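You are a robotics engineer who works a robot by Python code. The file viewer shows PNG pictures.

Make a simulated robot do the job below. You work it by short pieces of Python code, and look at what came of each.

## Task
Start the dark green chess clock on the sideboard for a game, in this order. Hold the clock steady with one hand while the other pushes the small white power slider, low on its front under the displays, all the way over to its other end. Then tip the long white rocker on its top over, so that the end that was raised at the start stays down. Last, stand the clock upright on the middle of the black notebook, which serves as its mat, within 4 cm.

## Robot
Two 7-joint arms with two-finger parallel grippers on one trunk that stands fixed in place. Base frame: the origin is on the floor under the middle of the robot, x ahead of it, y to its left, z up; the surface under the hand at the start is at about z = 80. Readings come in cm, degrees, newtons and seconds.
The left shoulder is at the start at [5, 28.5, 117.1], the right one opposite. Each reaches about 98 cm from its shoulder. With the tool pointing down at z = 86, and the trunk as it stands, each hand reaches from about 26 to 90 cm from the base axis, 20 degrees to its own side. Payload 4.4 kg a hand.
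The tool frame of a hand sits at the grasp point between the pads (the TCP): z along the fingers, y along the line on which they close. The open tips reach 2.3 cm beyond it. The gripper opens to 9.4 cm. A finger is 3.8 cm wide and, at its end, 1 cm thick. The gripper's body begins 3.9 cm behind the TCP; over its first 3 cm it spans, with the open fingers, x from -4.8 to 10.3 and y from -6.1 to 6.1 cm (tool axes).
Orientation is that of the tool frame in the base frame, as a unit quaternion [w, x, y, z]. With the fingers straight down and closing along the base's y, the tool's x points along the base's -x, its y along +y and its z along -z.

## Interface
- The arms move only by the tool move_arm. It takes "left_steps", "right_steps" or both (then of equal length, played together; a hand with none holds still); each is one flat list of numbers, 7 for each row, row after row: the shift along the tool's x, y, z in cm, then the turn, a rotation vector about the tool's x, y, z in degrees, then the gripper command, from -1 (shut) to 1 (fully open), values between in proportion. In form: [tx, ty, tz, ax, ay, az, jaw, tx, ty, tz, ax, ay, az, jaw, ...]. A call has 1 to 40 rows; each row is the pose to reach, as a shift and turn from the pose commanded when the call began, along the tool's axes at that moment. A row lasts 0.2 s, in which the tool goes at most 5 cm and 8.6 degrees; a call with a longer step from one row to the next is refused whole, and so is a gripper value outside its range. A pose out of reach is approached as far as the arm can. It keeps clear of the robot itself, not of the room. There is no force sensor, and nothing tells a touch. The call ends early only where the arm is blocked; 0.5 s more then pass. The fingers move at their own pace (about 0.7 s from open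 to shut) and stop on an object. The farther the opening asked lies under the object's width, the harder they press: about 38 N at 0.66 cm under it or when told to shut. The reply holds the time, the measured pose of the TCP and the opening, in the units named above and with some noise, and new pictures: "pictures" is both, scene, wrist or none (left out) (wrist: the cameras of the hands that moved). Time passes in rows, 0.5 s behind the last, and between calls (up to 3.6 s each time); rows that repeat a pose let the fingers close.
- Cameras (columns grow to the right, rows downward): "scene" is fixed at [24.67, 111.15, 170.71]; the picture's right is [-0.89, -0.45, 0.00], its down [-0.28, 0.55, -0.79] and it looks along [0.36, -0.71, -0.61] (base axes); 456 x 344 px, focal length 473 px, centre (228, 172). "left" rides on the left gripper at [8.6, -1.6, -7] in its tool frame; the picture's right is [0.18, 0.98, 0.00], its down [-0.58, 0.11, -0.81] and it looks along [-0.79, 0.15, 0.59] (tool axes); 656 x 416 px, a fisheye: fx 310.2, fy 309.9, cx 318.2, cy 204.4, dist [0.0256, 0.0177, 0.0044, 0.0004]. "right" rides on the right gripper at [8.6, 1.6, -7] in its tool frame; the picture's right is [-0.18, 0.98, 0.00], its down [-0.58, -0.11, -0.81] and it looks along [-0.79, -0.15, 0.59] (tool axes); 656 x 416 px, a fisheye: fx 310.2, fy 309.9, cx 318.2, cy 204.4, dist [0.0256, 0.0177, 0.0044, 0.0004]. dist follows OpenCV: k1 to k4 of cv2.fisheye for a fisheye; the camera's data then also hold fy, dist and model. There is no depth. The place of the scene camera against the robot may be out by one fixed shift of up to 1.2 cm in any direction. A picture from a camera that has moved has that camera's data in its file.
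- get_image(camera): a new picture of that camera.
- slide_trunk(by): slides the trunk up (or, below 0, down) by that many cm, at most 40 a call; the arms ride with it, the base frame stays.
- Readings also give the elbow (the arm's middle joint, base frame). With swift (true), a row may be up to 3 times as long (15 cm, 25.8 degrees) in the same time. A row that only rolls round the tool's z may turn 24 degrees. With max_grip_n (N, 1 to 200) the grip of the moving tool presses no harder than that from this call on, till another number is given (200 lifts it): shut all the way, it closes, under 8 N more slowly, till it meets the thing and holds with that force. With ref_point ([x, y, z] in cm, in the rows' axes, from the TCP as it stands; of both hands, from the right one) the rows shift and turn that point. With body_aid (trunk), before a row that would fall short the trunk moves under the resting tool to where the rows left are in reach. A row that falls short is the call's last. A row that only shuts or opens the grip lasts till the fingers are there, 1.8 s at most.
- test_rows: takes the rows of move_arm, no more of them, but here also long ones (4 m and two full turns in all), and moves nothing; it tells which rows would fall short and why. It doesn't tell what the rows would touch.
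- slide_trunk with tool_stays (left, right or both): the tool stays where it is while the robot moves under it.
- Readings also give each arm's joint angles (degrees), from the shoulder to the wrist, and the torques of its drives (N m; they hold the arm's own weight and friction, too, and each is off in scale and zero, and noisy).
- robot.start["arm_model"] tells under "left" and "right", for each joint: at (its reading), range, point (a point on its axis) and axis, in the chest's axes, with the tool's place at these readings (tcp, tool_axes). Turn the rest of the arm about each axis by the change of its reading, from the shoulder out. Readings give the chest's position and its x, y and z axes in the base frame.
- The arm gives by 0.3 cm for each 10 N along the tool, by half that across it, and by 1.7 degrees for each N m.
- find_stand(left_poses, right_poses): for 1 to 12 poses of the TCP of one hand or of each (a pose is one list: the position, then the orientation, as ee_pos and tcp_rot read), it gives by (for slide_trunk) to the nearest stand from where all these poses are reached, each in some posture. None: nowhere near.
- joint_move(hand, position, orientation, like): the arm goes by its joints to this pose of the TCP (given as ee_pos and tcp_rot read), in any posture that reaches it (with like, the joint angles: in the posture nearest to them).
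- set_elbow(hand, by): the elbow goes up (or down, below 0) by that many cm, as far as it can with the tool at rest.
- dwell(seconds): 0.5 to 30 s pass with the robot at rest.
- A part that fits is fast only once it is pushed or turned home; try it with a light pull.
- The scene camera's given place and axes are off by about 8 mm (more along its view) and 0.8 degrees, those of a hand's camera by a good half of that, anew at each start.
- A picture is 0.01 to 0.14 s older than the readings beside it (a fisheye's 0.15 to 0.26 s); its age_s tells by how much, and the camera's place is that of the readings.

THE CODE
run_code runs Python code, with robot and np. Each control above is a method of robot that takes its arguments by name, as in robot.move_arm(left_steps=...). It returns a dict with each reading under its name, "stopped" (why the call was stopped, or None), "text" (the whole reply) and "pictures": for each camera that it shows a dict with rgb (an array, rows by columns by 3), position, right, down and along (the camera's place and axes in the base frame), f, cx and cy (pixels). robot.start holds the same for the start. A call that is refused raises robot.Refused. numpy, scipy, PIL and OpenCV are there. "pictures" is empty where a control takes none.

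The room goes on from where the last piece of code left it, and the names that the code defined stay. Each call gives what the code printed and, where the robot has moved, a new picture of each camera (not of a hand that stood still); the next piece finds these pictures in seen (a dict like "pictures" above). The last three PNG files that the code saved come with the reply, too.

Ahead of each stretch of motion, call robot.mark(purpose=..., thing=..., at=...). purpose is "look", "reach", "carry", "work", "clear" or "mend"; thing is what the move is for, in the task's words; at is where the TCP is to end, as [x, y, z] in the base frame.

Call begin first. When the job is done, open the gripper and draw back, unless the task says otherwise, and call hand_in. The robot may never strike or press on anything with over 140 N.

Request:
begin()

```text
The code runs in /workdir/runs/start0.
clock: 0.0
left_ee_pos: [44.91, 35.63, 120.68]
left_tcp_rot: [0.0, -0.001, 1.0, 0.0]
left_grip_width: 9.4
left_joint angles: [-21.7, 123.9, 38.3, 119.0, 123.1, -85.1, 45.0]
left_joint torques: [15.15, 11.91, 8.98, -5.81, 0.08, 0.12, -0.04]
left_elbow: [15.58, 62.7, 139.25]
right_ee_pos: [64.3, -9.89, 114.07]
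right_tcp_rot: [0.001, 0.0, 1.0, 0.001]
right_grip_width: 9.4
right_joint angles: [89.7, 21.9, -71.1, 84.4, -92.2, 108.7, -117.9]
right_joint torques: [31.37, 0.07, 10.96, 0.39, 0.0, -0.01, 0.07]
right_elbow: [44.66, -42.43, 117.45]
trunk travel left (down, up): [-25.0, 31.3]
chest position: [0.06, 0.11, 117.11]
chest axes: [[1.0, 0.0, 0.0], [0.0, 1.0, 0.0], [0.0, 0.0, 1.0]]
at 0 s; pictures: scene, right, left
```

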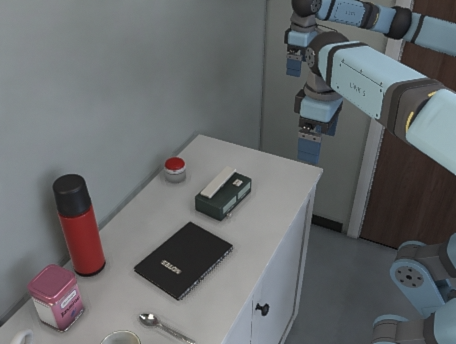

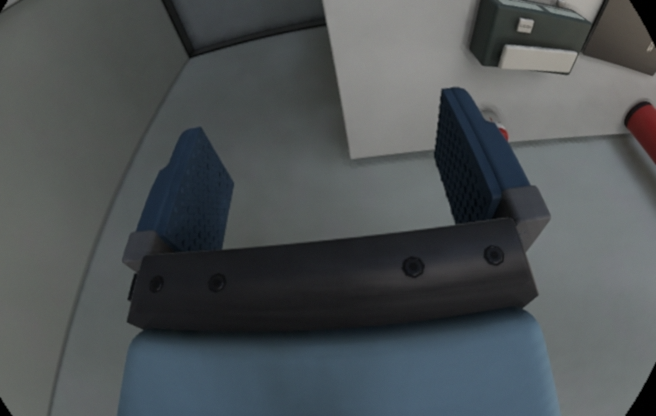

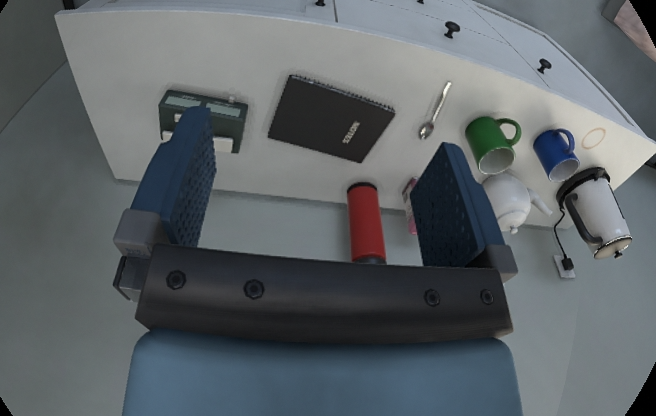

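```python
import json, cv2
from PIL import Image
print(robot.start.keys())
print(robot.start['arm_model'])
P0 = robot.start['pictures']
for k,v in P0.items():
    print(k, {a:b for a,b in v.items() if a!='rgb'})
def crop(p, box, s, name):
    im = Image.fromarray(np.array(p['rgb']).astype(np.uint8)).crop(box)
    im = im.resize((im.width*s, im.height*s), Image.BICUBIC); im.save(name)
crop(P0['scene'], (120,130,280,310), 6, 'a.png')
crop(P0['left'], (140,60,300,180), 7, 'b.png')
crop(P0['right'], (450,0,656,140), 6, 'c.png')
```

```text
dict_keys(['stopped', 'text', 'clock', 'left_ee_pos', 'left_tcp_rot', 'left_grip_width', 'left_joint angles', 'left_joint torques', 'left_elbow', 'right_ee_pos', 'right_tcp_rot', 'right_grip_width', 'right_joint angles', 'right_joint torques', 'right_elbow', 'trunk travel left (down, up)', 'chest position', 'chest axes', 'pictures', 'arm_model'])
{'left': {'at': [-21.68, 123.85, 38.31, 118.97, 123.09, -85.07, 45.05], 'range': [[-66.0, 170.0], [-23.0, 147.0], [-147.0, 147.0], [2.0, 144.0], [-164.0, 164.0], [-115.0, 115.0], [-172.0, 172.0]], 'point': [[5.0, 20.94, 0.0], [5.0, 28.5, 0.0], [7.59, 38.96, 6.52], [15.48, 62.69, 22.12], [25.75, 54.79, 22.11], [44.92, 35.63, 19.78], [44.92, 35.63, 14.28]], 'axis': [[0.0, -1.0, 0.0], [0.9293, 0.0, -0.3694], [-0.2058, -0.8305, -0.5177], [0.3354, 0.4371, -0.8345], [-0.7046, 0.7044, 0.0857], [-0.707, -0.7072, -0.0003], [-0.0004, -0.0001, 1.0]], 'slides': [False, False, False, False, False, False, False], 'tcp': [44.92, 35.63, 3.58], 'tool_axes': [[-1.0, -0.001, -0.0004], [-0.001, 1.0, 0.0001], [0.0004, 0.0001, -1.0]]}, 'right': {'at': [89.7, 21.89, -71.07, 84.37, -92.23, 108.68, -117.91], 'range': [[-66.0, 170.0], [-23.0, 147.0], [-147.0, 147.0], [2.0, 144.0], [-164.0, 164.0], [-115.0, 115.0], [-172.0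, 172.0]], 'point': [[5.0, -20.94, 0.0], [5.0, -28.5, 0.0], [16.69, -33.2, -0.06], [44.68, -42.4, 0.44], [52.14, -32.6, 4.47], [64.2, -9.84, 13.18], [64.21, -9.84, 7.68]], 'axis': [[0.0, -1.0, 0.0], [-0.0053, 0.0, -1.0], [0.9279, -0.3728, -0.0049], [-0.1159, -0.301, 0.9466], [0.4436, 0.837, 0.3205], [-0.8835, 0.4684, -0.0003], [0.0003, 0.0, -1.0]], 'slides': [False, False, False, False, False, False, False], 'tcp': [64.21, -9.84, -3.02], 'tool_axes': [[-1.0, 0.0004, -0.0003], [0.0004, 1.0, 0.0], [0.0003, 0.0, -1.0]]}}
scene {'position': array([ 24.67, 111.15, 170.71]), 'right': array([-0.8923, -0.4515,  0.    ]), 'down': array([-0.2758,  0.545 , -0.7918]), 'along': array([ 0.3575, -0.7065, -0.6108]), 'f': 472.6, 'cx': 228.0, 'cy': 172.0, 'age_s': 0.08}
right {'position': array([ 55.71,  -8.07, 121.18]), 'right': array([ 0.1853,  0.9826, -0.    ]), 'down': array([ 0.5812, -0.1096,  0.8063]), 'along': array([ 0.7923, -0.1494, -0.5915]), 'f': 310.2, 'cx': 318.2, 'cy': 204.4, 'fy': 309.9, 'dist': array([0.0256, 0.0177, 0.0044, 0.0004]), 'model': 'fisheye', 'age_s': 0.212}
left {'position': array([ 36.26,  34.04, 127.8 ]), 'right': array([-1.850e-01,  9.827e-01, -9.000e-04]), 'down': array([0.5807, 0.11  , 0.8066]), 'along': array([ 0.7928,  0.1487, -0.5911]), 'f': 310.2, 'cx': 318.2, 'cy': 204.4, 'fy': 309.9, 'dist': array([0.0256, 0.0177, 0.0044, 0.0004]), 'model': 'fisheye', 'age_s': 0.171}
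at 0 s; pictures: a.png, b.png, c.png
```

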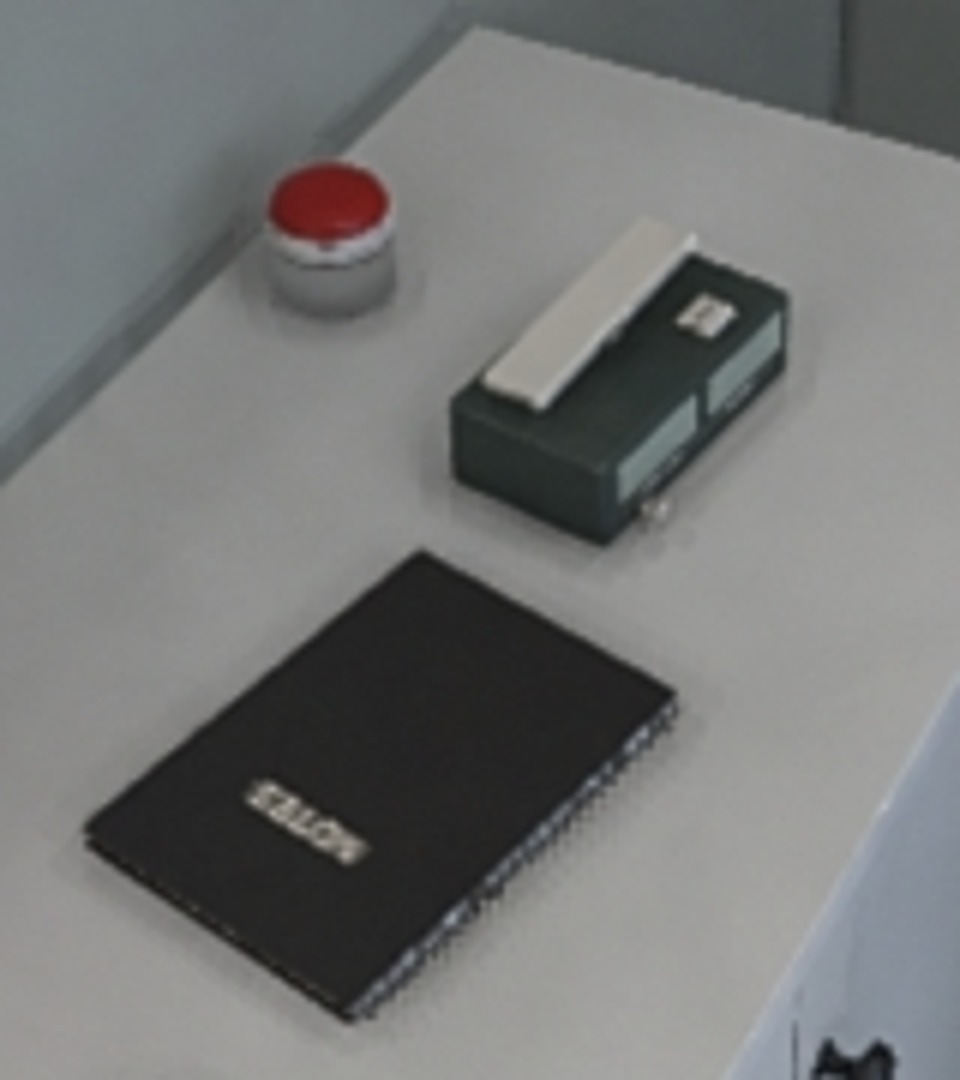

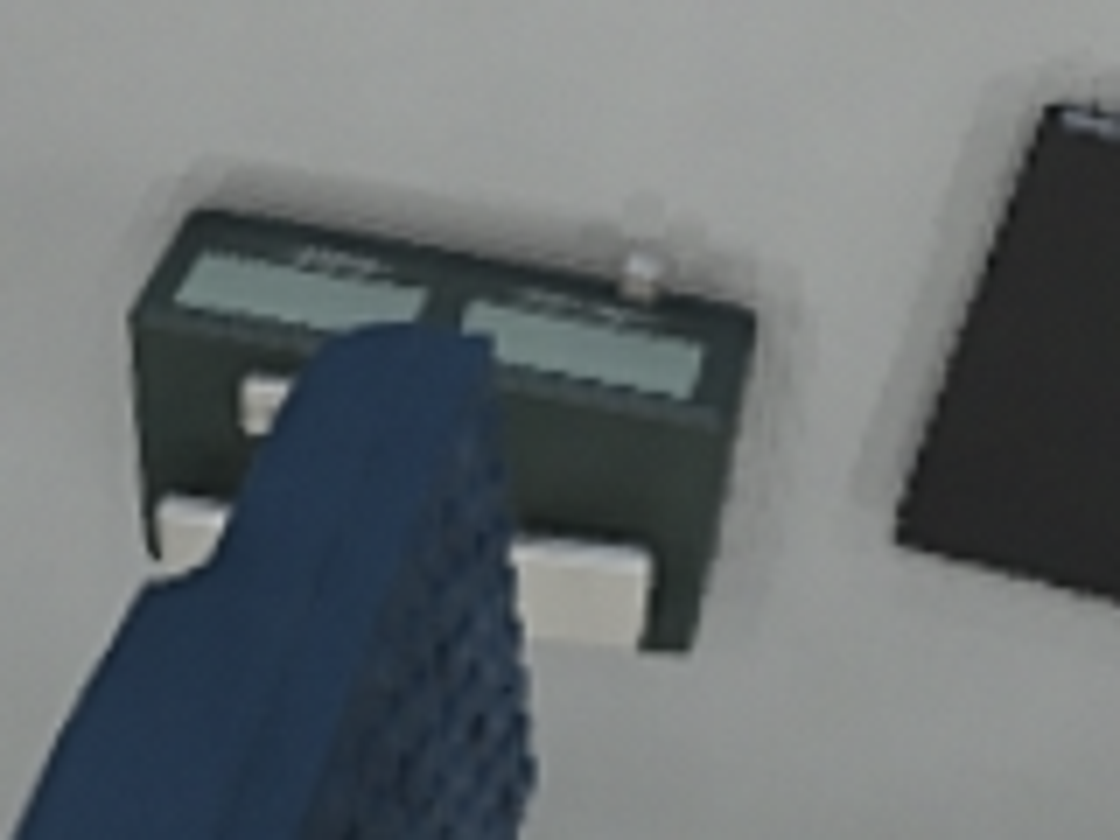

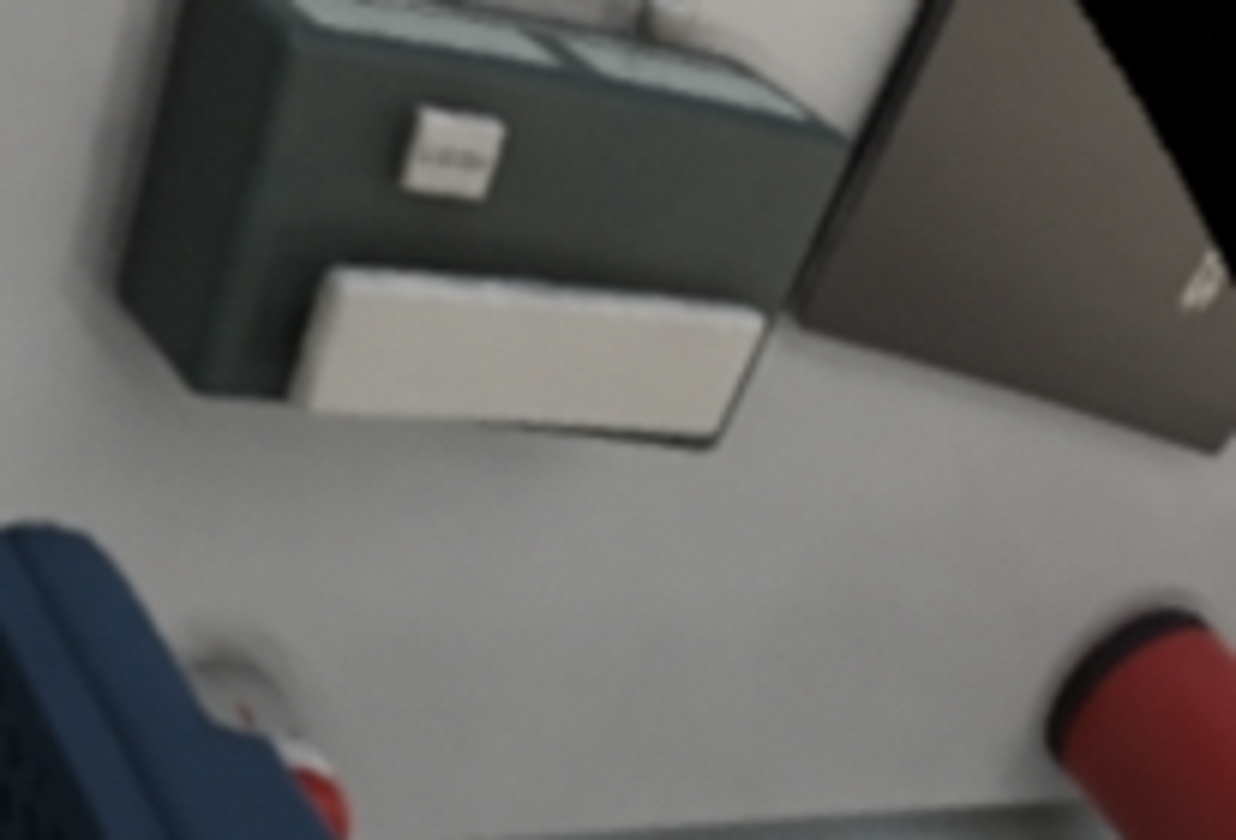

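```python
from scipy.spatial.transform import Rotation as Rot
from scipy.optimize import least_squares
def ray(p,u,v):
    x=(u-p['cx'])/p['f']; y=(v-p['cy'])/p.get('fy',p['f'])
    if p.get('model')=='fisheye':
        td=np.hypot(x,y); k=p['dist']; t=td
        for _ in range(20):
            t=t-(t*(1+k[0]*t**2+k[1]*t**4+k[2]*t**6+k[3]*t**8)-td)/(1+3*k[0]*t**2+5*k[1]*t**4+7*k[2]*t**6+9*k[3]*t**8)
        d=np.array([np.sin(t)*x/max(td,1e-9),np.sin(t)*y/max(td,1e-9),np.cos(t)])
    else:
        d=np.array([x,y,1.]); d/=np.linalg.norm(d)
    return np.array(p['position'],float), d[0]*np.array(p['right'])+d[1]*np.array(p['down'])+d[2]*np.array(p['along'])
def proj(p,X):
    d=np.array(X,float)-p['position']
    x,y,z=d@p['right'],d@p['down'],d@p['along']
    if p.get('model')=='fisheye':
        r=np.hypot(x,y); t=np.arctan2(r,z); k=p['dist']
        td=t*(1+k[0]*t**2+k[1]*t**4+k[2]*t**6+k[3]*t**8)
        return np.array([p['cx']+p['f']*td*x/r, p['cy']+p['fy']*td*y/r])
    return np.array([p['cx']+p['f']*x/z,p['cy']+p['f']*y/z])
def onz(p,u,v,z):
    o,d=ray(p,u,v); return o+d*(z-o[2])/d[2]
def tri(*obs):
    A=np.zeros((3,3)); b=np.zeros(3); rs=[]
    for p,u,v in obs:
        o,d=ray(p,u,v); M=np.eye(3)-np.outer(d,d); A+=M; b+=M@o; rs.append((o,M))
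    X=np.linalg.solve(A,b)
    return X.round(2), [round(float(np.linalg.norm(M@(X-o))),2) for o,M in rs]
S,L,R=P0['scene'],P0['left'],P0['right']
s=lambda u,v:(S,120+u/6-.5,130+v/6-.5)
l=lambda u,v:(L,140+u/7-.5,60+v/7-.5)
r=lambda u,v:(R,450+u/6-.5,v/6-.5)
print('top front right',tri(s(790,292),l(130,318),r(290,35)))
print('top front left',tri(s(606,470),l(722,425),r(848,138)))
print('top back left',tri(s(450,402),l(692,652),r(715,448)))
print('bot front left',tri(s(606,545),l(757,314)))
print('bot front right',tri(s(786,370),l(195,210)))
print('knob',tri(s(657,510),l(642,268)))
print('rocker front right',tri(s(695,236),l(162,505),r(332,275)))
print('rocker front left',tri(s(540,402),l(650,552),r(768,315)))
print('rocker back left',tri(s(483,380),l(640,648),r(712,436)))
print('rocker back right',tri(s(648,215),r(308,412)))
print('nb back right',tri(s(422,548),l(895,542),r(800,322)))
print('nb front right',tri(s(678,692),l(1048,103)))
print('nb back left',tri(s(84,830),(L,361,163),r(1218,452)))
print('nb front left',tri(s(350,1015),(L,396,110)))
print('table back right',tri(s(476,26),(L,116,179),(R,351,159)))
print('table front right',tri((S,323,168),(L,55,13)))
print('red',tri(s(330,200),(R,500,132)))
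```

```text
top front right (array([68.44, 11.55, 85.21]), [0.97, 0.98, 0.3])
top front left (array([70.38, 26.89, 85.02]), [0.81, 0.95, 0.34])
top back left (array([78.88, 26.04, 84.97]), [0.65, 0.78, 0.35])
bot front left (array([69.68, 27.65, 81.54]), [0.69, 0.69])
bot front right (array([67.47, 12.91, 81.95]), [0.82, 0.82])
knob (array([68.57, 24.64, 81.64]), [0.66, 0.66])
rocker front right (array([73.03, 12.3 , 87.29]), [0.7, 0.86, 0.34])
rocker front left (array([74.47, 25.19, 85.98]), [0.58, 0.65, 0.27])
rocker back left (array([77.83, 24.84, 85.95]), [0.77, 0.82, 0.33])
rocker back right (array([75.6 , 11.72, 87.44]), [0.52, 0.52])
nb back right (array([77.5 , 31.3 , 80.84]), [0.69, 0.85, 0.32])
nb front right (array([62.72, 34.24, 81.17]), [0.57, 0.57])
nb back left (array([81.51, 51.84, 80.54]), [0.62, 0.9, 0.4])
nb front left (array([66.71, 54.74, 80.51]), [0.54, 0.54])
table back right (array([97.88, -9.21, 79.95]), [0.83, 1.06, 0.5])
table front right (array([51.55, -4.81, 83.87]), [0.93, 0.93])
red (array([90.5 , 16.03, 85.23]), [0.6, 0.6])
at 0 s; pictures: none, as the robot has not moved
```

```python
def avg(cam,n=8):
    ps=[]
    for i in range(n):
        o=robot.get_image(camera=cam)
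        ps.append(o['pictures'][cam])
    p=dict(ps[-1]); p['rgb']=np.mean([np.array(q['rgb'],float) for q in ps],0)
    for k in ('position','right','down','along'):
        p[k]=np.mean([q[k] for q in ps],0)
    return p
S,L,R=avg('scene'),avg('left'),avg('right')
def crop(p, box, s, name, gain=1.0, gamma=1.0, pts=None, lines=None):
    a=np.clip(255*(np.array(p['rgb'],float)/255*gain)**gamma,0,255).astype(np.float32)
    a=a[box[1]:box[3],box[0]:box[2]]
    a=cv2.resize(a,None,fx=s,fy=s,interpolation=cv2.INTER_CUBIC)
    a=np.ascontiguousarray(np.clip(a,0,255).astype(np.uint8))
    f=lambda X: tuple(int(round(c)) for c in (proj(p,X)-np.array(box[:2])+.5)*s)
    for X in (pts or []): cv2.circle(a,f(X),3,(255,0,0),-1)
    for A,B in (lines or []):
        q=[f(np.array(A)+(np.array(B)-np.array(A))*t) for t in np.linspace(0,1,10)]
        for i in range(9): cv2.line(a,q[i],q[i+1],(255,255,0),1)
    Image.fromarray(a).save(name)
crop(S,(185,158,265,228),14,'a.png',1.2,0.7)
crop(L,(150,80,260,160),11,'b.png',1.2,0.7)
crop(R,(460,0,600,85),9,'c.png',1.2,0.7)
print(L['position'],R['position'])
```

```text
[ 36.26  34.04 127.8 ] [ 55.71  -8.07 121.18]
at 0 s; pictures: a.png, b.png, c.png
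```

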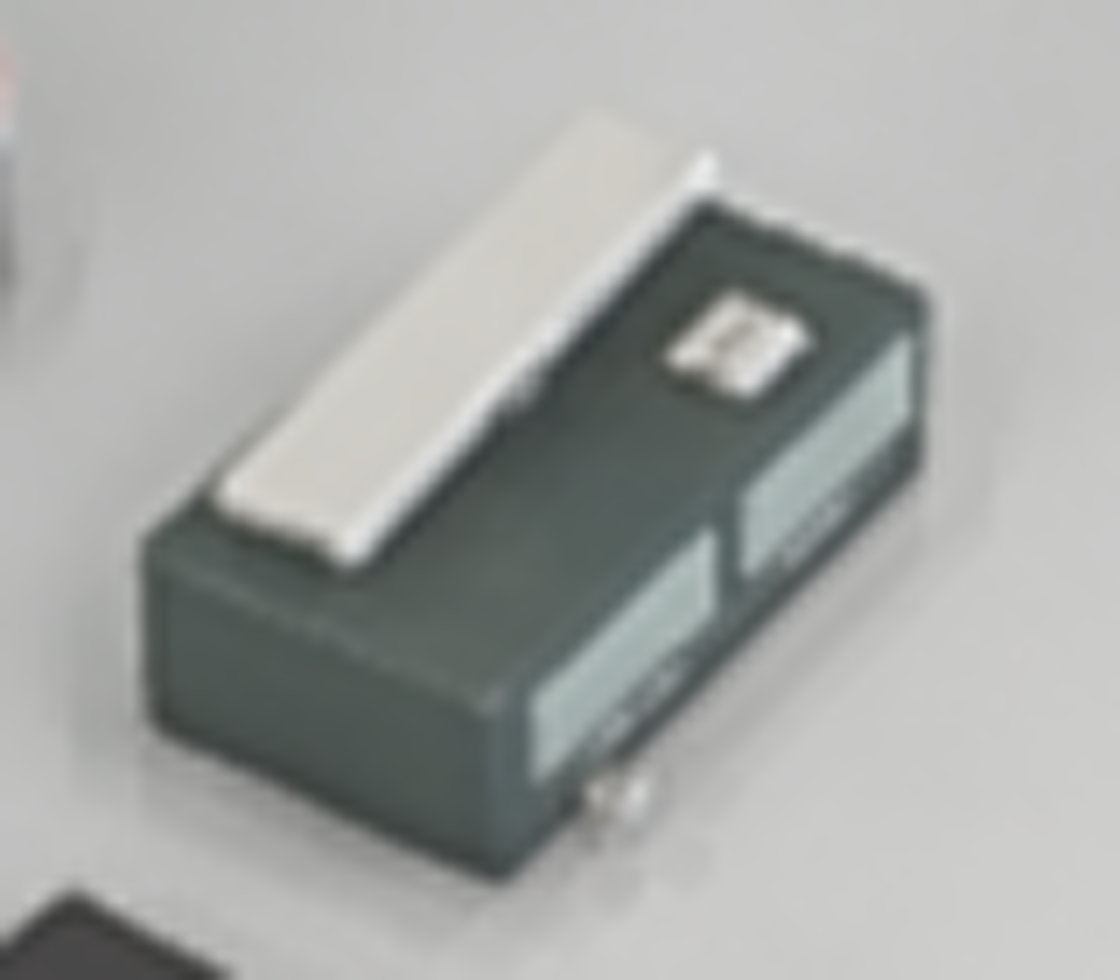

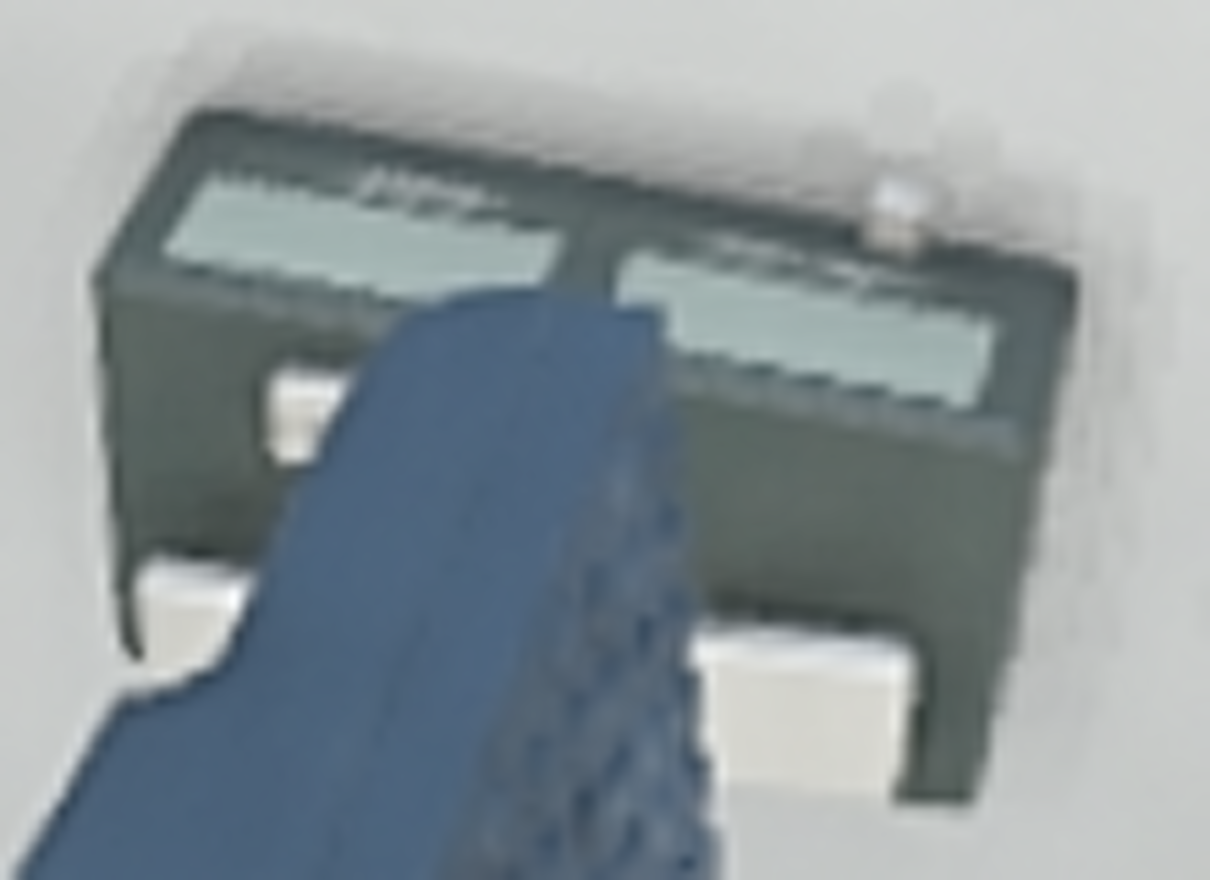

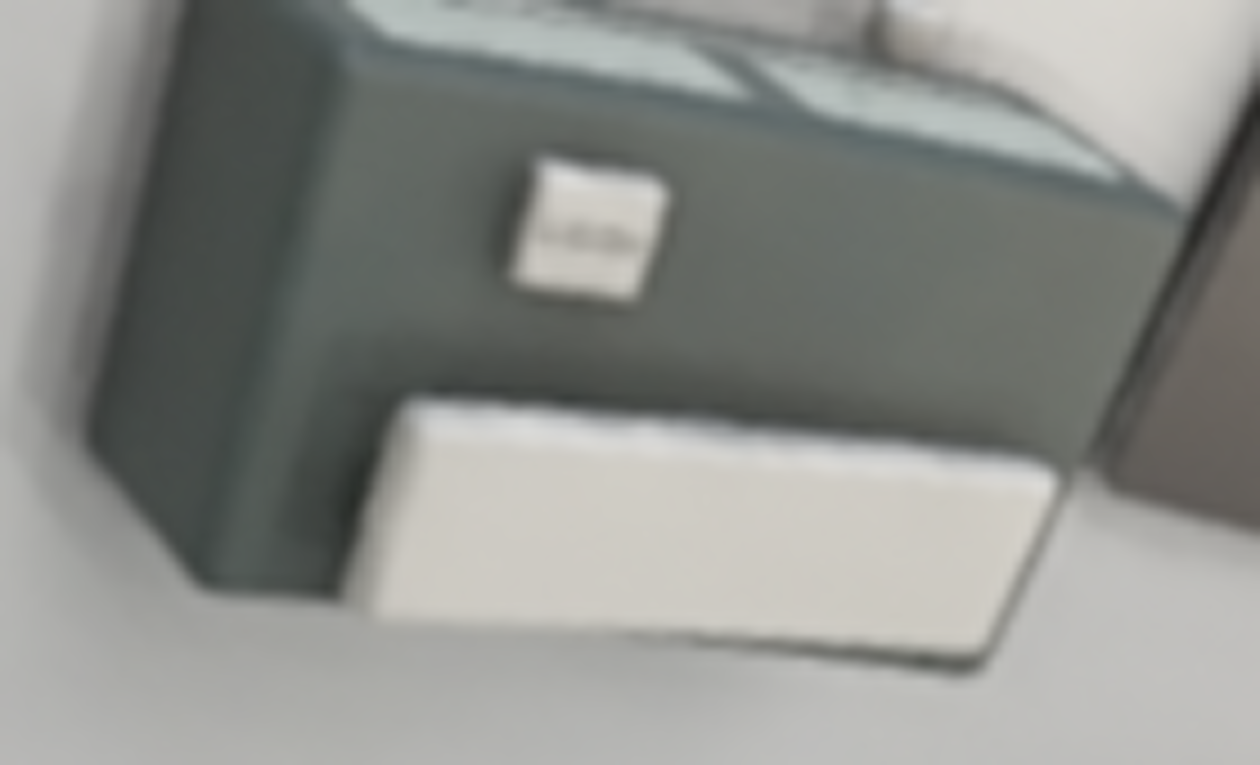

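```python
crop(S,(275,20,355,175),7,'a.png',1.3,0.7)
print('thermos base',onz(S,90,268,80.5),onz(L,362,192,80.5), 'top',tri((S,69,183),(L,371,275)))
print('red',onz(S,175,176,80.3))
def q2R(q): return Rot.from_quat([q[1],q[2],q[3],q[0]]).as_matrix()
def R2q(M):
    q=Rot.from_matrix(M).as_quat(); return [q[3],q[0],q[1],q[2]]
cmd={h:[np.array(robot.start[h+'_ee_pos'],float),q2R([0,0,1,0]),1.0] for h in ('left','right')}
Z=np.array([0,0,1.])
def axes(yaw):
    a=np.radians(yaw); return np.array([np.cos(a),np.sin(a),0]),np.array([-np.sin(a),np.cos(a),0])
def frame(x,z):
    x=np.array(x,float); z=np.array(z,float); return np.column_stack([x,np.cross(z,x),z])
def jaw(w): return 2*w/9.4-1
from scipy.interpolate import PchipInterpolator, CubicSpline
def path(h,wps,n,ease=True,ts=None):
    # wps: list of (pos,R,jaw); smooth path from the commanded pose through them, n rows
    p0,R0,j0=cmd[h]
    K=[np.r_[0,0,0,0,0,0,j0]]
    for p,M,j in wps:
        K.append(np.r_[R0.T@(np.array(p)-p0),np.degrees(Rot.from_matrix(R0.T@M).as_rotvec()),j])
    K=np.array(K)
    if ts is None:
        d=[max(np.linalg.norm(b[:3]-a[:3])/5,np.linalg.norm(b[3:6]-a[3:6])/8.6,1e-3) for a,b in zip(K[:-1],K[1:])]
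        ts=np.r_[0,np.cumsum(d)]/sum(d)
    t=np.arange(1,n+1)/n
    if ease:
        a=0.25; v=1/(1-a)
        t=np.where(t<a,v*t*t/(2*a),np.where(t>1-a,1-v*(1-t)**2/(2*a),v*(t-a/2)))
    rows=PchipInterpolator(ts,K)(t) if len(K)>2 else K[0]+np.outer(t,K[1]-K[0])
    rows[:,6]=np.clip(rows[:,6],-1,1)
    return rows
def steps(rows):
    A=np.vstack([np.zeros(7),rows]); r=Rot.from_rotvec(np.radians(A[:,3:6]))
    return np.linalg.norm(np.diff(A[:,:3],axis=0),axis=1).max().round(2), np.degrees((r[:-1].inv()*r[1:]).magnitude()).max().round(2)
def fl(rows): return [float(round(x,4)) for x in np.array(rows).ravel()]
def go(left=None,right=None,**kw):
    a={}
    if left is not None: a['left_steps']=fl(left)
    if right is not None: a['right_steps']=fl(right)
    o=robot.move_arm(**a,**kw)
    for h,rows in (('left',left),('right',right)):
        if rows is None: continue
        p0,R0,_=cmd[h]; e=rows[-1]
        cmd[h]=[p0+R0@e[:3],R0@Rot.from_rotvec(np.radians(e[3:6])).as_matrix(),e[6]]
    print('stopped',o['stopped'],'t',o['clock'])
    for h in ('left','right'):
        print(h,'cmd',cmd[h][0].round(2),'meas',o[h+'_ee_pos'],'rot err',np.degrees(Rot.from_matrix(q2R(o[h+'_tcp_rot'])@cmd[h][1].T).as_rotvec()).round(2),'grip',o[h+'_grip_width'])
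        print('  q',o[h+'_joint angles'],'tau',o[h+'_joint torques'],'elbow',o[h+'_elbow'])
    return o
w,u=axes(-7.5); C=np.array([73.9,18.8,80.])
def Rright(t,w,u):
    t=np.radians(t); return frame(np.cos(t)*u+np.sin(t)*Z,np.sin(t)*u-np.cos(t)*Z)
RR=Rright(52,w,u)
Gr=C-6.0*u+4.2*Z
preR=Gr-8.5*RR[:,2]+1.0*Z
RL=frame(-w,-Z)
preL=np.array([65.5,29.0,90.0])
rr=path('right',[(preR,RR,1)],19); rl=path('left',[(preL,RL,-1)],19)
print(preR,steps(rr),steps(rl))
print(robot.test_rows(left_steps=fl(rl),right_steps=fl(rr))['text'])
```

```text
thermos base [90.37512003 56.91051372 80.5       ] [92.6144481  55.57361907 80.5       ] top (array([ 92.12,  54.94, 103.96]), [1.24, 1.24])
red [91.32185689 15.79830643 80.3       ]
[72.24256648  6.21054253 90.43312254] (np.float64(2.08), np.float64(7.53)) (np.float64(2.63), np.float64(0.53))
left hand would fall short: row 17, 18, 19 (row 17: joint 1, 2 at its end (1 is at the shoulder); short by 0.9 cm and 0.0 degrees; another posture of the arm reaches the last pose; with body_aid the robot looks for a place from which the rows are in reach)
at 0 s; pictures: scene, a.png
```

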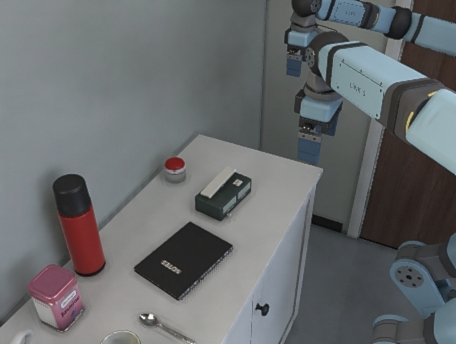

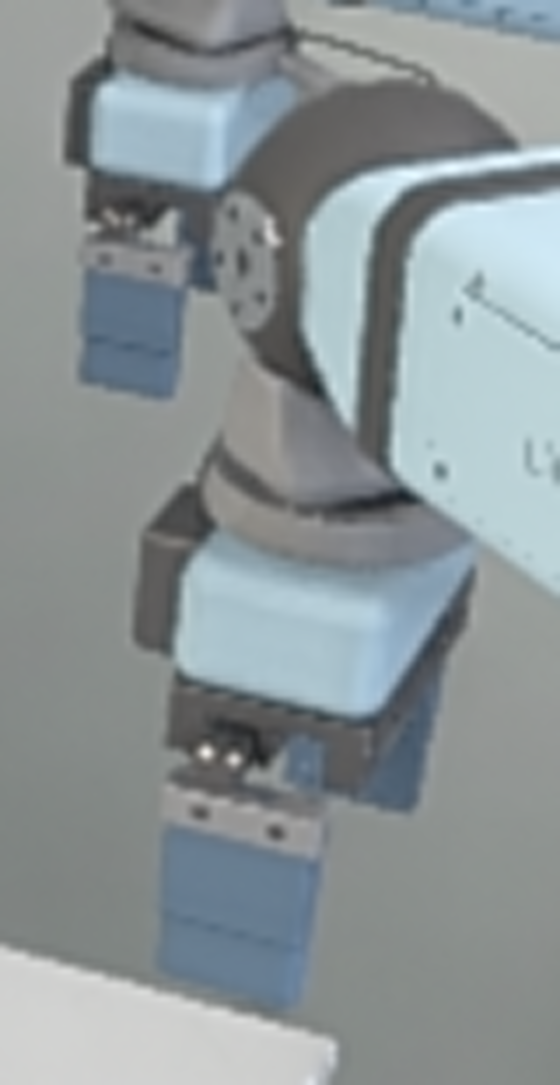

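```python
AM=robot.start['arm_model']; chest=np.array(robot.start['chest position'],float)
def fk(h,q,full=False):
    m=AM[h]; T=np.eye(4); pts=[]
    for i in range(7):
        a=np.array(m['axis'][i]); a=a/np.linalg.norm(a); p=np.array(m['point'][i])
        pts.append(T[:3,:3]@p+T[:3,3]+chest)
        M=Rot.from_rotvec(a*np.radians(q[i]-m['at'][i])).as_matrix()
        E=np.eye(4); E[:3,:3]=M; E[:3,3]=p-M@p; T=T@E
    P=T[:3,:3]@np.array(m['tcp'])+T[:3,3]+chest; M=T[:3,:3]@np.array(m['tool_axes']).T
    return (P,M,pts) if full else (P,M)
def ik(h,p,M,q0,ez=None):
    lo,hi=np.array(AM[h]['range']).T
    def f(q):
        P,N,pts=fk(h,q,True)
        e=[P-p,20*Rot.from_matrix(N@M.T).as_rotvec(),0.0005*(q-q0)]
        if ez is not None: e.append([0.2*(pts[3][2]-ez)])
        return np.concatenate(e)
    r=least_squares(f,np.clip(q0,lo+.1,hi-.1),bounds=(lo,hi))
    P,N,pts=fk(h,r.x,True)
    return r.x.round(0),pts[3].round(0),round(float(np.linalg.norm(r.fun[:6])),2)
qL=np.array(AM['left']['at']); qR=np.array(AM['right']['at'])
poses={'pre':(preL,RL),'slide':(np.array([67.5,24.5,82.7]),RL),'grip+':(C+4.5*Z,frame(u,-Z)),'grip-':(C+4.5*Z,frame(-u,-Z)),'nb':(np.array([72,43,85.3]),frame(u,-Z))}
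for k,(p,M) in poses.items():
    for ez in (125,118,112,106):
        print(k,ez,ik('left',p,M,np.array([60,45,-60,70,160-60,-90,45.]) if 0 else np.array([60,50,-40,70,110,-90,45.]),ez))
print(ik('right',preR,RR,qR), ik('right',Gr,RR,qR))
for ez in (139,130,120,110): print(ez, ik('left',cmd['left'][0],cmd['left'][1],qL,ez))
```

```text
pre 125 (array([ 105.,   36., -129.,   89.,  105.,  -61.,   37.]), array([ 39.,  52., 125.]), 0.0)
pre 118 (array([  93.,   42., -109.,   89.,   93.,  -73.,   39.]), array([ 38.,  55., 118.]), 0.0)
pre 112 (array([ 81.,  43., -92.,  89.,  83., -82.,  38.]), array([ 37.,  56., 112.]), 0.0)
pre 106 (array([ 69.,  42., -74.,  89.,  75., -91.,  37.]), array([ 35.,  55., 106.]), 0.0)
slide 125 (array([ 104.,   22., -143.,   81.,  117.,  -48.,   34.]), array([ 44.,  43., 125.]), 0.0)
slide 118 (array([  93.,   31., -121.,   81.,   98.,  -61.,   39.]), array([ 42.,  49., 118.]), 0.0)
slide 112 (array([  83.,   35., -104.,   81.,   87.,  -71.,   40.]), array([ 40.,  51., 112.]), 0.0)
slide 106 (array([ 71.,  35., -86.,  81.,  76., -80.,  38.]), array([ 39.,  51., 106.]), 0.0)
grip+ 125 (array([ 103.,   10., -147.,   65.,  134.,  -51.,  -65.]), array([ 46.,  35., 125.]), 0.01)
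grip+ 118 (array([  93.,   19., -122.,   65.,  107.,  -64.,  -57.]), array([ 45.,  41., 118.]), 0.0)
grip+ 112 (array([  83.,   23., -103.,   65.,   91.,  -74.,  -55.]), array([ 44.,  43., 112.]), 0.0)
grip+ 106 (array([ 73.,  23., -84.,  65.,  76., -83., -56.]), array([ 43.,  43., 106.]), 0.0)
grip- 125 (array([ 103.,   10., -147.,   65.,  134.,  -51.,  115.]), array([ 46.,  35., 125.]), 0.01)
grip- 118 (array([  93.,   19., -122.,   65.,  107.,  -64.,  123.]), array([ 45.,  41., 118.]), 0.0)
grip- 112 (array([  83.,   23., -103.,   65.,   91.,  -74.,  125.]), array([ 44.,  43., 112.]), 0.0)
grip- 106 (array([ 73.,  23., -84.,  65.,  76., -83., 124.]), array([ 43.,  43., 106.]), 0.0)
nb 125 (array([ 105.,   33., -147.,   68.,  126.,  -53.,  -81.]), array([ 40.,  50., 125.]), 0.01)
nb 118 (array([  93.,   42., -121.,   68.,  104.,  -65.,  -75.]), array([ 38.,  55., 118.]), 0.0)
nb 112 (array([ 81.,  45., -98.,  68.,  89., -75., -74.]), array([ 36.,  57., 112.]), 0.0)
nb 106 (array([ 68.,  44., -75.,  68.,  76., -84., -75.]), array([ 35.,  56., 106.]), 0.0)
(array([ 58.,   9., -58.,  66., -95.,  58., -46.]), array([ 41., -33.,  96.]), 0.0) (array([ 58.,  -1., -60.,  51., -93.,  52., -53.]), array([ 41., -26.,  96.]), 0.0)
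139 (array([-22., 124.,  39., 119., 123., -85.,  45.]), array([ 16.,  63., 139.]), 0.0)
130 (array([-46., 115.,  70., 119., 115., -99.,  53.]), array([ 20.,  66., 130.]), 0.0)
120 (array([ -66.,  114.,   93.,  119.,  111., -106.,   56.]), array([ 22.,  66., 125.]), 0.1)
110 (array([ -66.,  113.,   93.,  119.,  111., -106.,   56.]), array([ 22.,  66., 125.]), 0.3)
at 0 s; pictures: none, as the robot has not moved
```

```python
qg=ik('left',preL,RL,np.array([81,43,-92,89,83,-82,38.]),114)[0]; print(qg)
for t in np.linspace(0,1,11):
    P,M,pts=fk('left',qL+(qg-qL)*t,True); print(round(t,1),P.round(1),M[:,2].round(2),pts[3].round(0),pts[5].round(0))
print(robot.test_rows(right_steps=fl(rr))['text'])
```

```text
[ 85.  43. -98.  89.  86. -79.  39.]
0.0 [ 45.   35.7 120.7] [ 0.  0. -1.] [ 16.  63. 139.] [ 45.  36. 137.]
0.1 [ 45.6  44.1 119.8] [ 0.06 -0.07 -1.  ] [ 10.  66. 135.] [ 45.  45. 136.]
0.2 [ 45.6  50.8 116.7] [ 0.1  -0.15 -0.98] [  7.  69. 130.] [ 44.  53. 133.]
0.3 [ 46.   55.  111.9] [ 0.12 -0.23 -0.97] [  6.  70. 124.] [ 44.  59. 128.]
0.4 [ 47.3  56.1 106. ] [ 0.11 -0.31 -0.94] [  7.  71. 118.] [ 45.  61. 121.]
0.5 [ 49.7  54.3 100.2] [ 0.09 -0.37 -0.92] [ 10.  70. 113.] [ 48.  60. 115.]
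0.6 [52.9 50.  95.4] [ 0.04 -0.4  -0.91] [ 14.  69. 109.] [ 52.  57. 110.]
0.7 [56.3 44.2 91.9] [-0.01 -0.38 -0.92] [ 20.  67. 107.] [ 57.  50. 107.]
0.8 [59.5 38.1 89.8] [-0.05 -0.31 -0.95] [ 26.  64. 107.] [ 60.  43. 105.]
0.9 [62.4 32.7 89.1] [-0.05 -0.17 -0.98] [ 32.  60. 110.] [ 63.  35. 105.]
1.0 [65.4 28.9 89.8] [ 0.    0.01 -1.  ] [ 37.  56. 114.] [ 65.  29. 106.]
every row is in reach
at 0 s; pictures: scene
```

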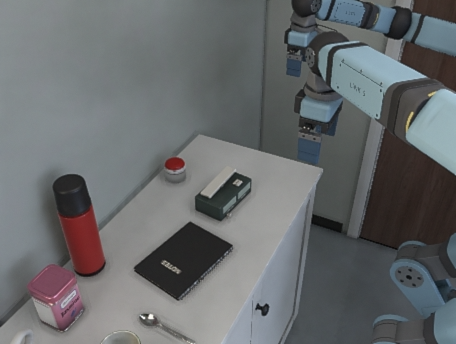

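```python
robot.mark(purpose='reach',thing='dark green chess clock',at=[float(x) for x in preR.round(1)])
o=go(right=rr,pictures='none')
preL=np.array([63.5,28.0,91.5])
qg=ik('left',preL,RL,qg,114)[0]
robot.mark(purpose='reach',thing='small white power slider',at=[float(x) for x in preL])
try:
    o=robot.joint_move(hand='left',position=[float(x) for x in preL],orientation=[float(x) for x in R2q(RL)],like=[float(x) for x in qg])
    print(o['text']); cmd['left']=[preL.copy(),RL.copy(),1.0]
except robot.Refused as e: print('refused',e)
```

```text
stopped None t 4.1
left cmd [ 44.91  35.63 120.68] meas [44.92, 35.63, 120.68] rot err [0.   0.   0.11] grip 9.4
  q [-21.8, 123.8, 38.4, 119.0, 123.0, -85.0, 45.1] tau [14.96, 11.74, 9.02, -5.73, 0.03, 0.11, -0.02] elbow [15.58, 62.7, 139.25]
right cmd [72.24  6.21 90.43] meas [72.12, 6.34, 90.49] rot err [0.12 0.14 0.17] grip 9.4
  q [64.1, 11.7, -69.0, 65.5, -84.5, 51.3, -46.1] tau [32.97, -2.04, 9.39, 4.58, 0.41, -0.8, -0.09] elbow [42.82, -35.12, 99.47]
clock: 8.9
left_ee_pos: [63.5, 28.05, 91.57]
left_tcp_rot: [0.0, 0.065, 0.998, 0.0]
left_grip_width: 9.4
left_joint angles: [82.6, 44.8, -92.1, 93.4, 84.4, -83.1, 41.5]
left_joint torques: [26.41, 0.64, 12.07, 1.07, 0.05, 0.14, -0.01]
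left_elbow: [35.9, 56.81, 112.56]
right_ee_pos: [72.04, 6.27, 90.56]
right_tcp_rot: [-0.29, 0.674, 0.595, 0.329]
right_grip_width: 9.4
right_joint angles: [65.0, 12.0, -70.1, 65.8, -83.5, 50.8, -45.9]
right_joint torques: [32.42, -0.79, 8.77, 3.96, 0.39, -0.79, 0.03]
right_elbow: [42.77, -35.56, 100.03]
trunk travel left (down, up): [-25.0, 31.3]
chest position: [0.0, -0.0, 116.81]
chest axes: [[1.0, 0.0, 0.0001], [0.0, 1.0, 0.0001], [-0.0001, -0.0001, 1.0]]
at 9 s; pictures: scene, right, left
```

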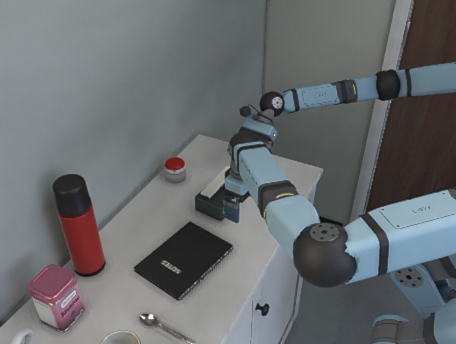

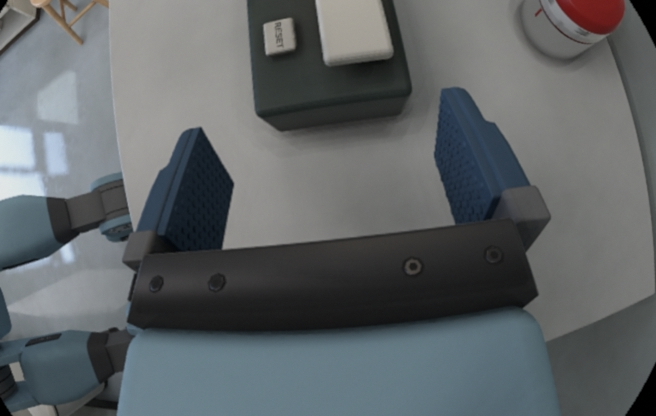

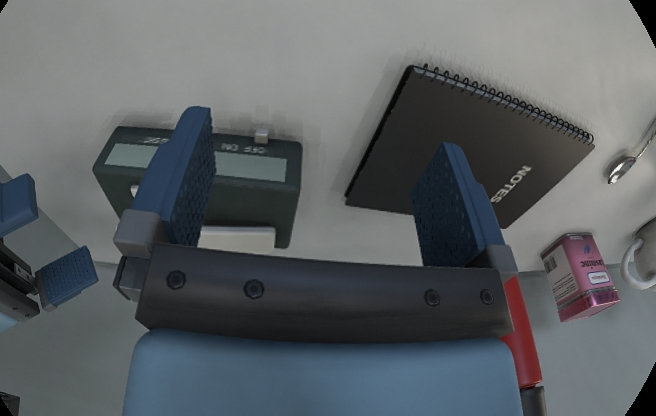

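```python
L1,R1=avg('left',6),avg('right',6)
crop(L1,(85,100,315,260),6,'a.png',1.3,0.7)
crop(R1,(230,0,430,145),7,'b.png',1.3,0.7)
crop(L1,(205,115,310,195),12,'c.png',1.3,0.7)
for p in (L1,R1): print({a:b for a,b in p.items() if a!='rgb'})
```

```text
{'position': array([54.68, 27.6 , 98.72]), 'right': array([-5.390e-02,  9.985e-01, -9.000e-04]), 'down': array([0.5911, 0.0327, 0.8059]), 'along': array([ 0.8048,  0.0429, -0.592 ]), 'f': 310.2, 'cx': 318.2, 'cy': 204.4, 'fy': 309.9, 'dist': array([0.0256, 0.0177, 0.0044, 0.0004]), 'model': 'fisheye', 'age_s': 0.181}
{'position': array([ 73.71,   6.  , 101.62]), 'right': array([ 0.9608, -0.2362, -0.145 ]), 'down': array([-0.2332, -0.9717,  0.0376]), 'along': array([-0.1498, -0.0023, -0.9887]), 'f': 310.2, 'cx': 318.2, 'cy': 204.4, 'fy': 309.9, 'dist': array([0.0256, 0.0177, 0.0044, 0.0004]), 'model': 'fisheye', 'age_s': 0.221}
at 9 s; pictures: a.png, b.png, c.png
```

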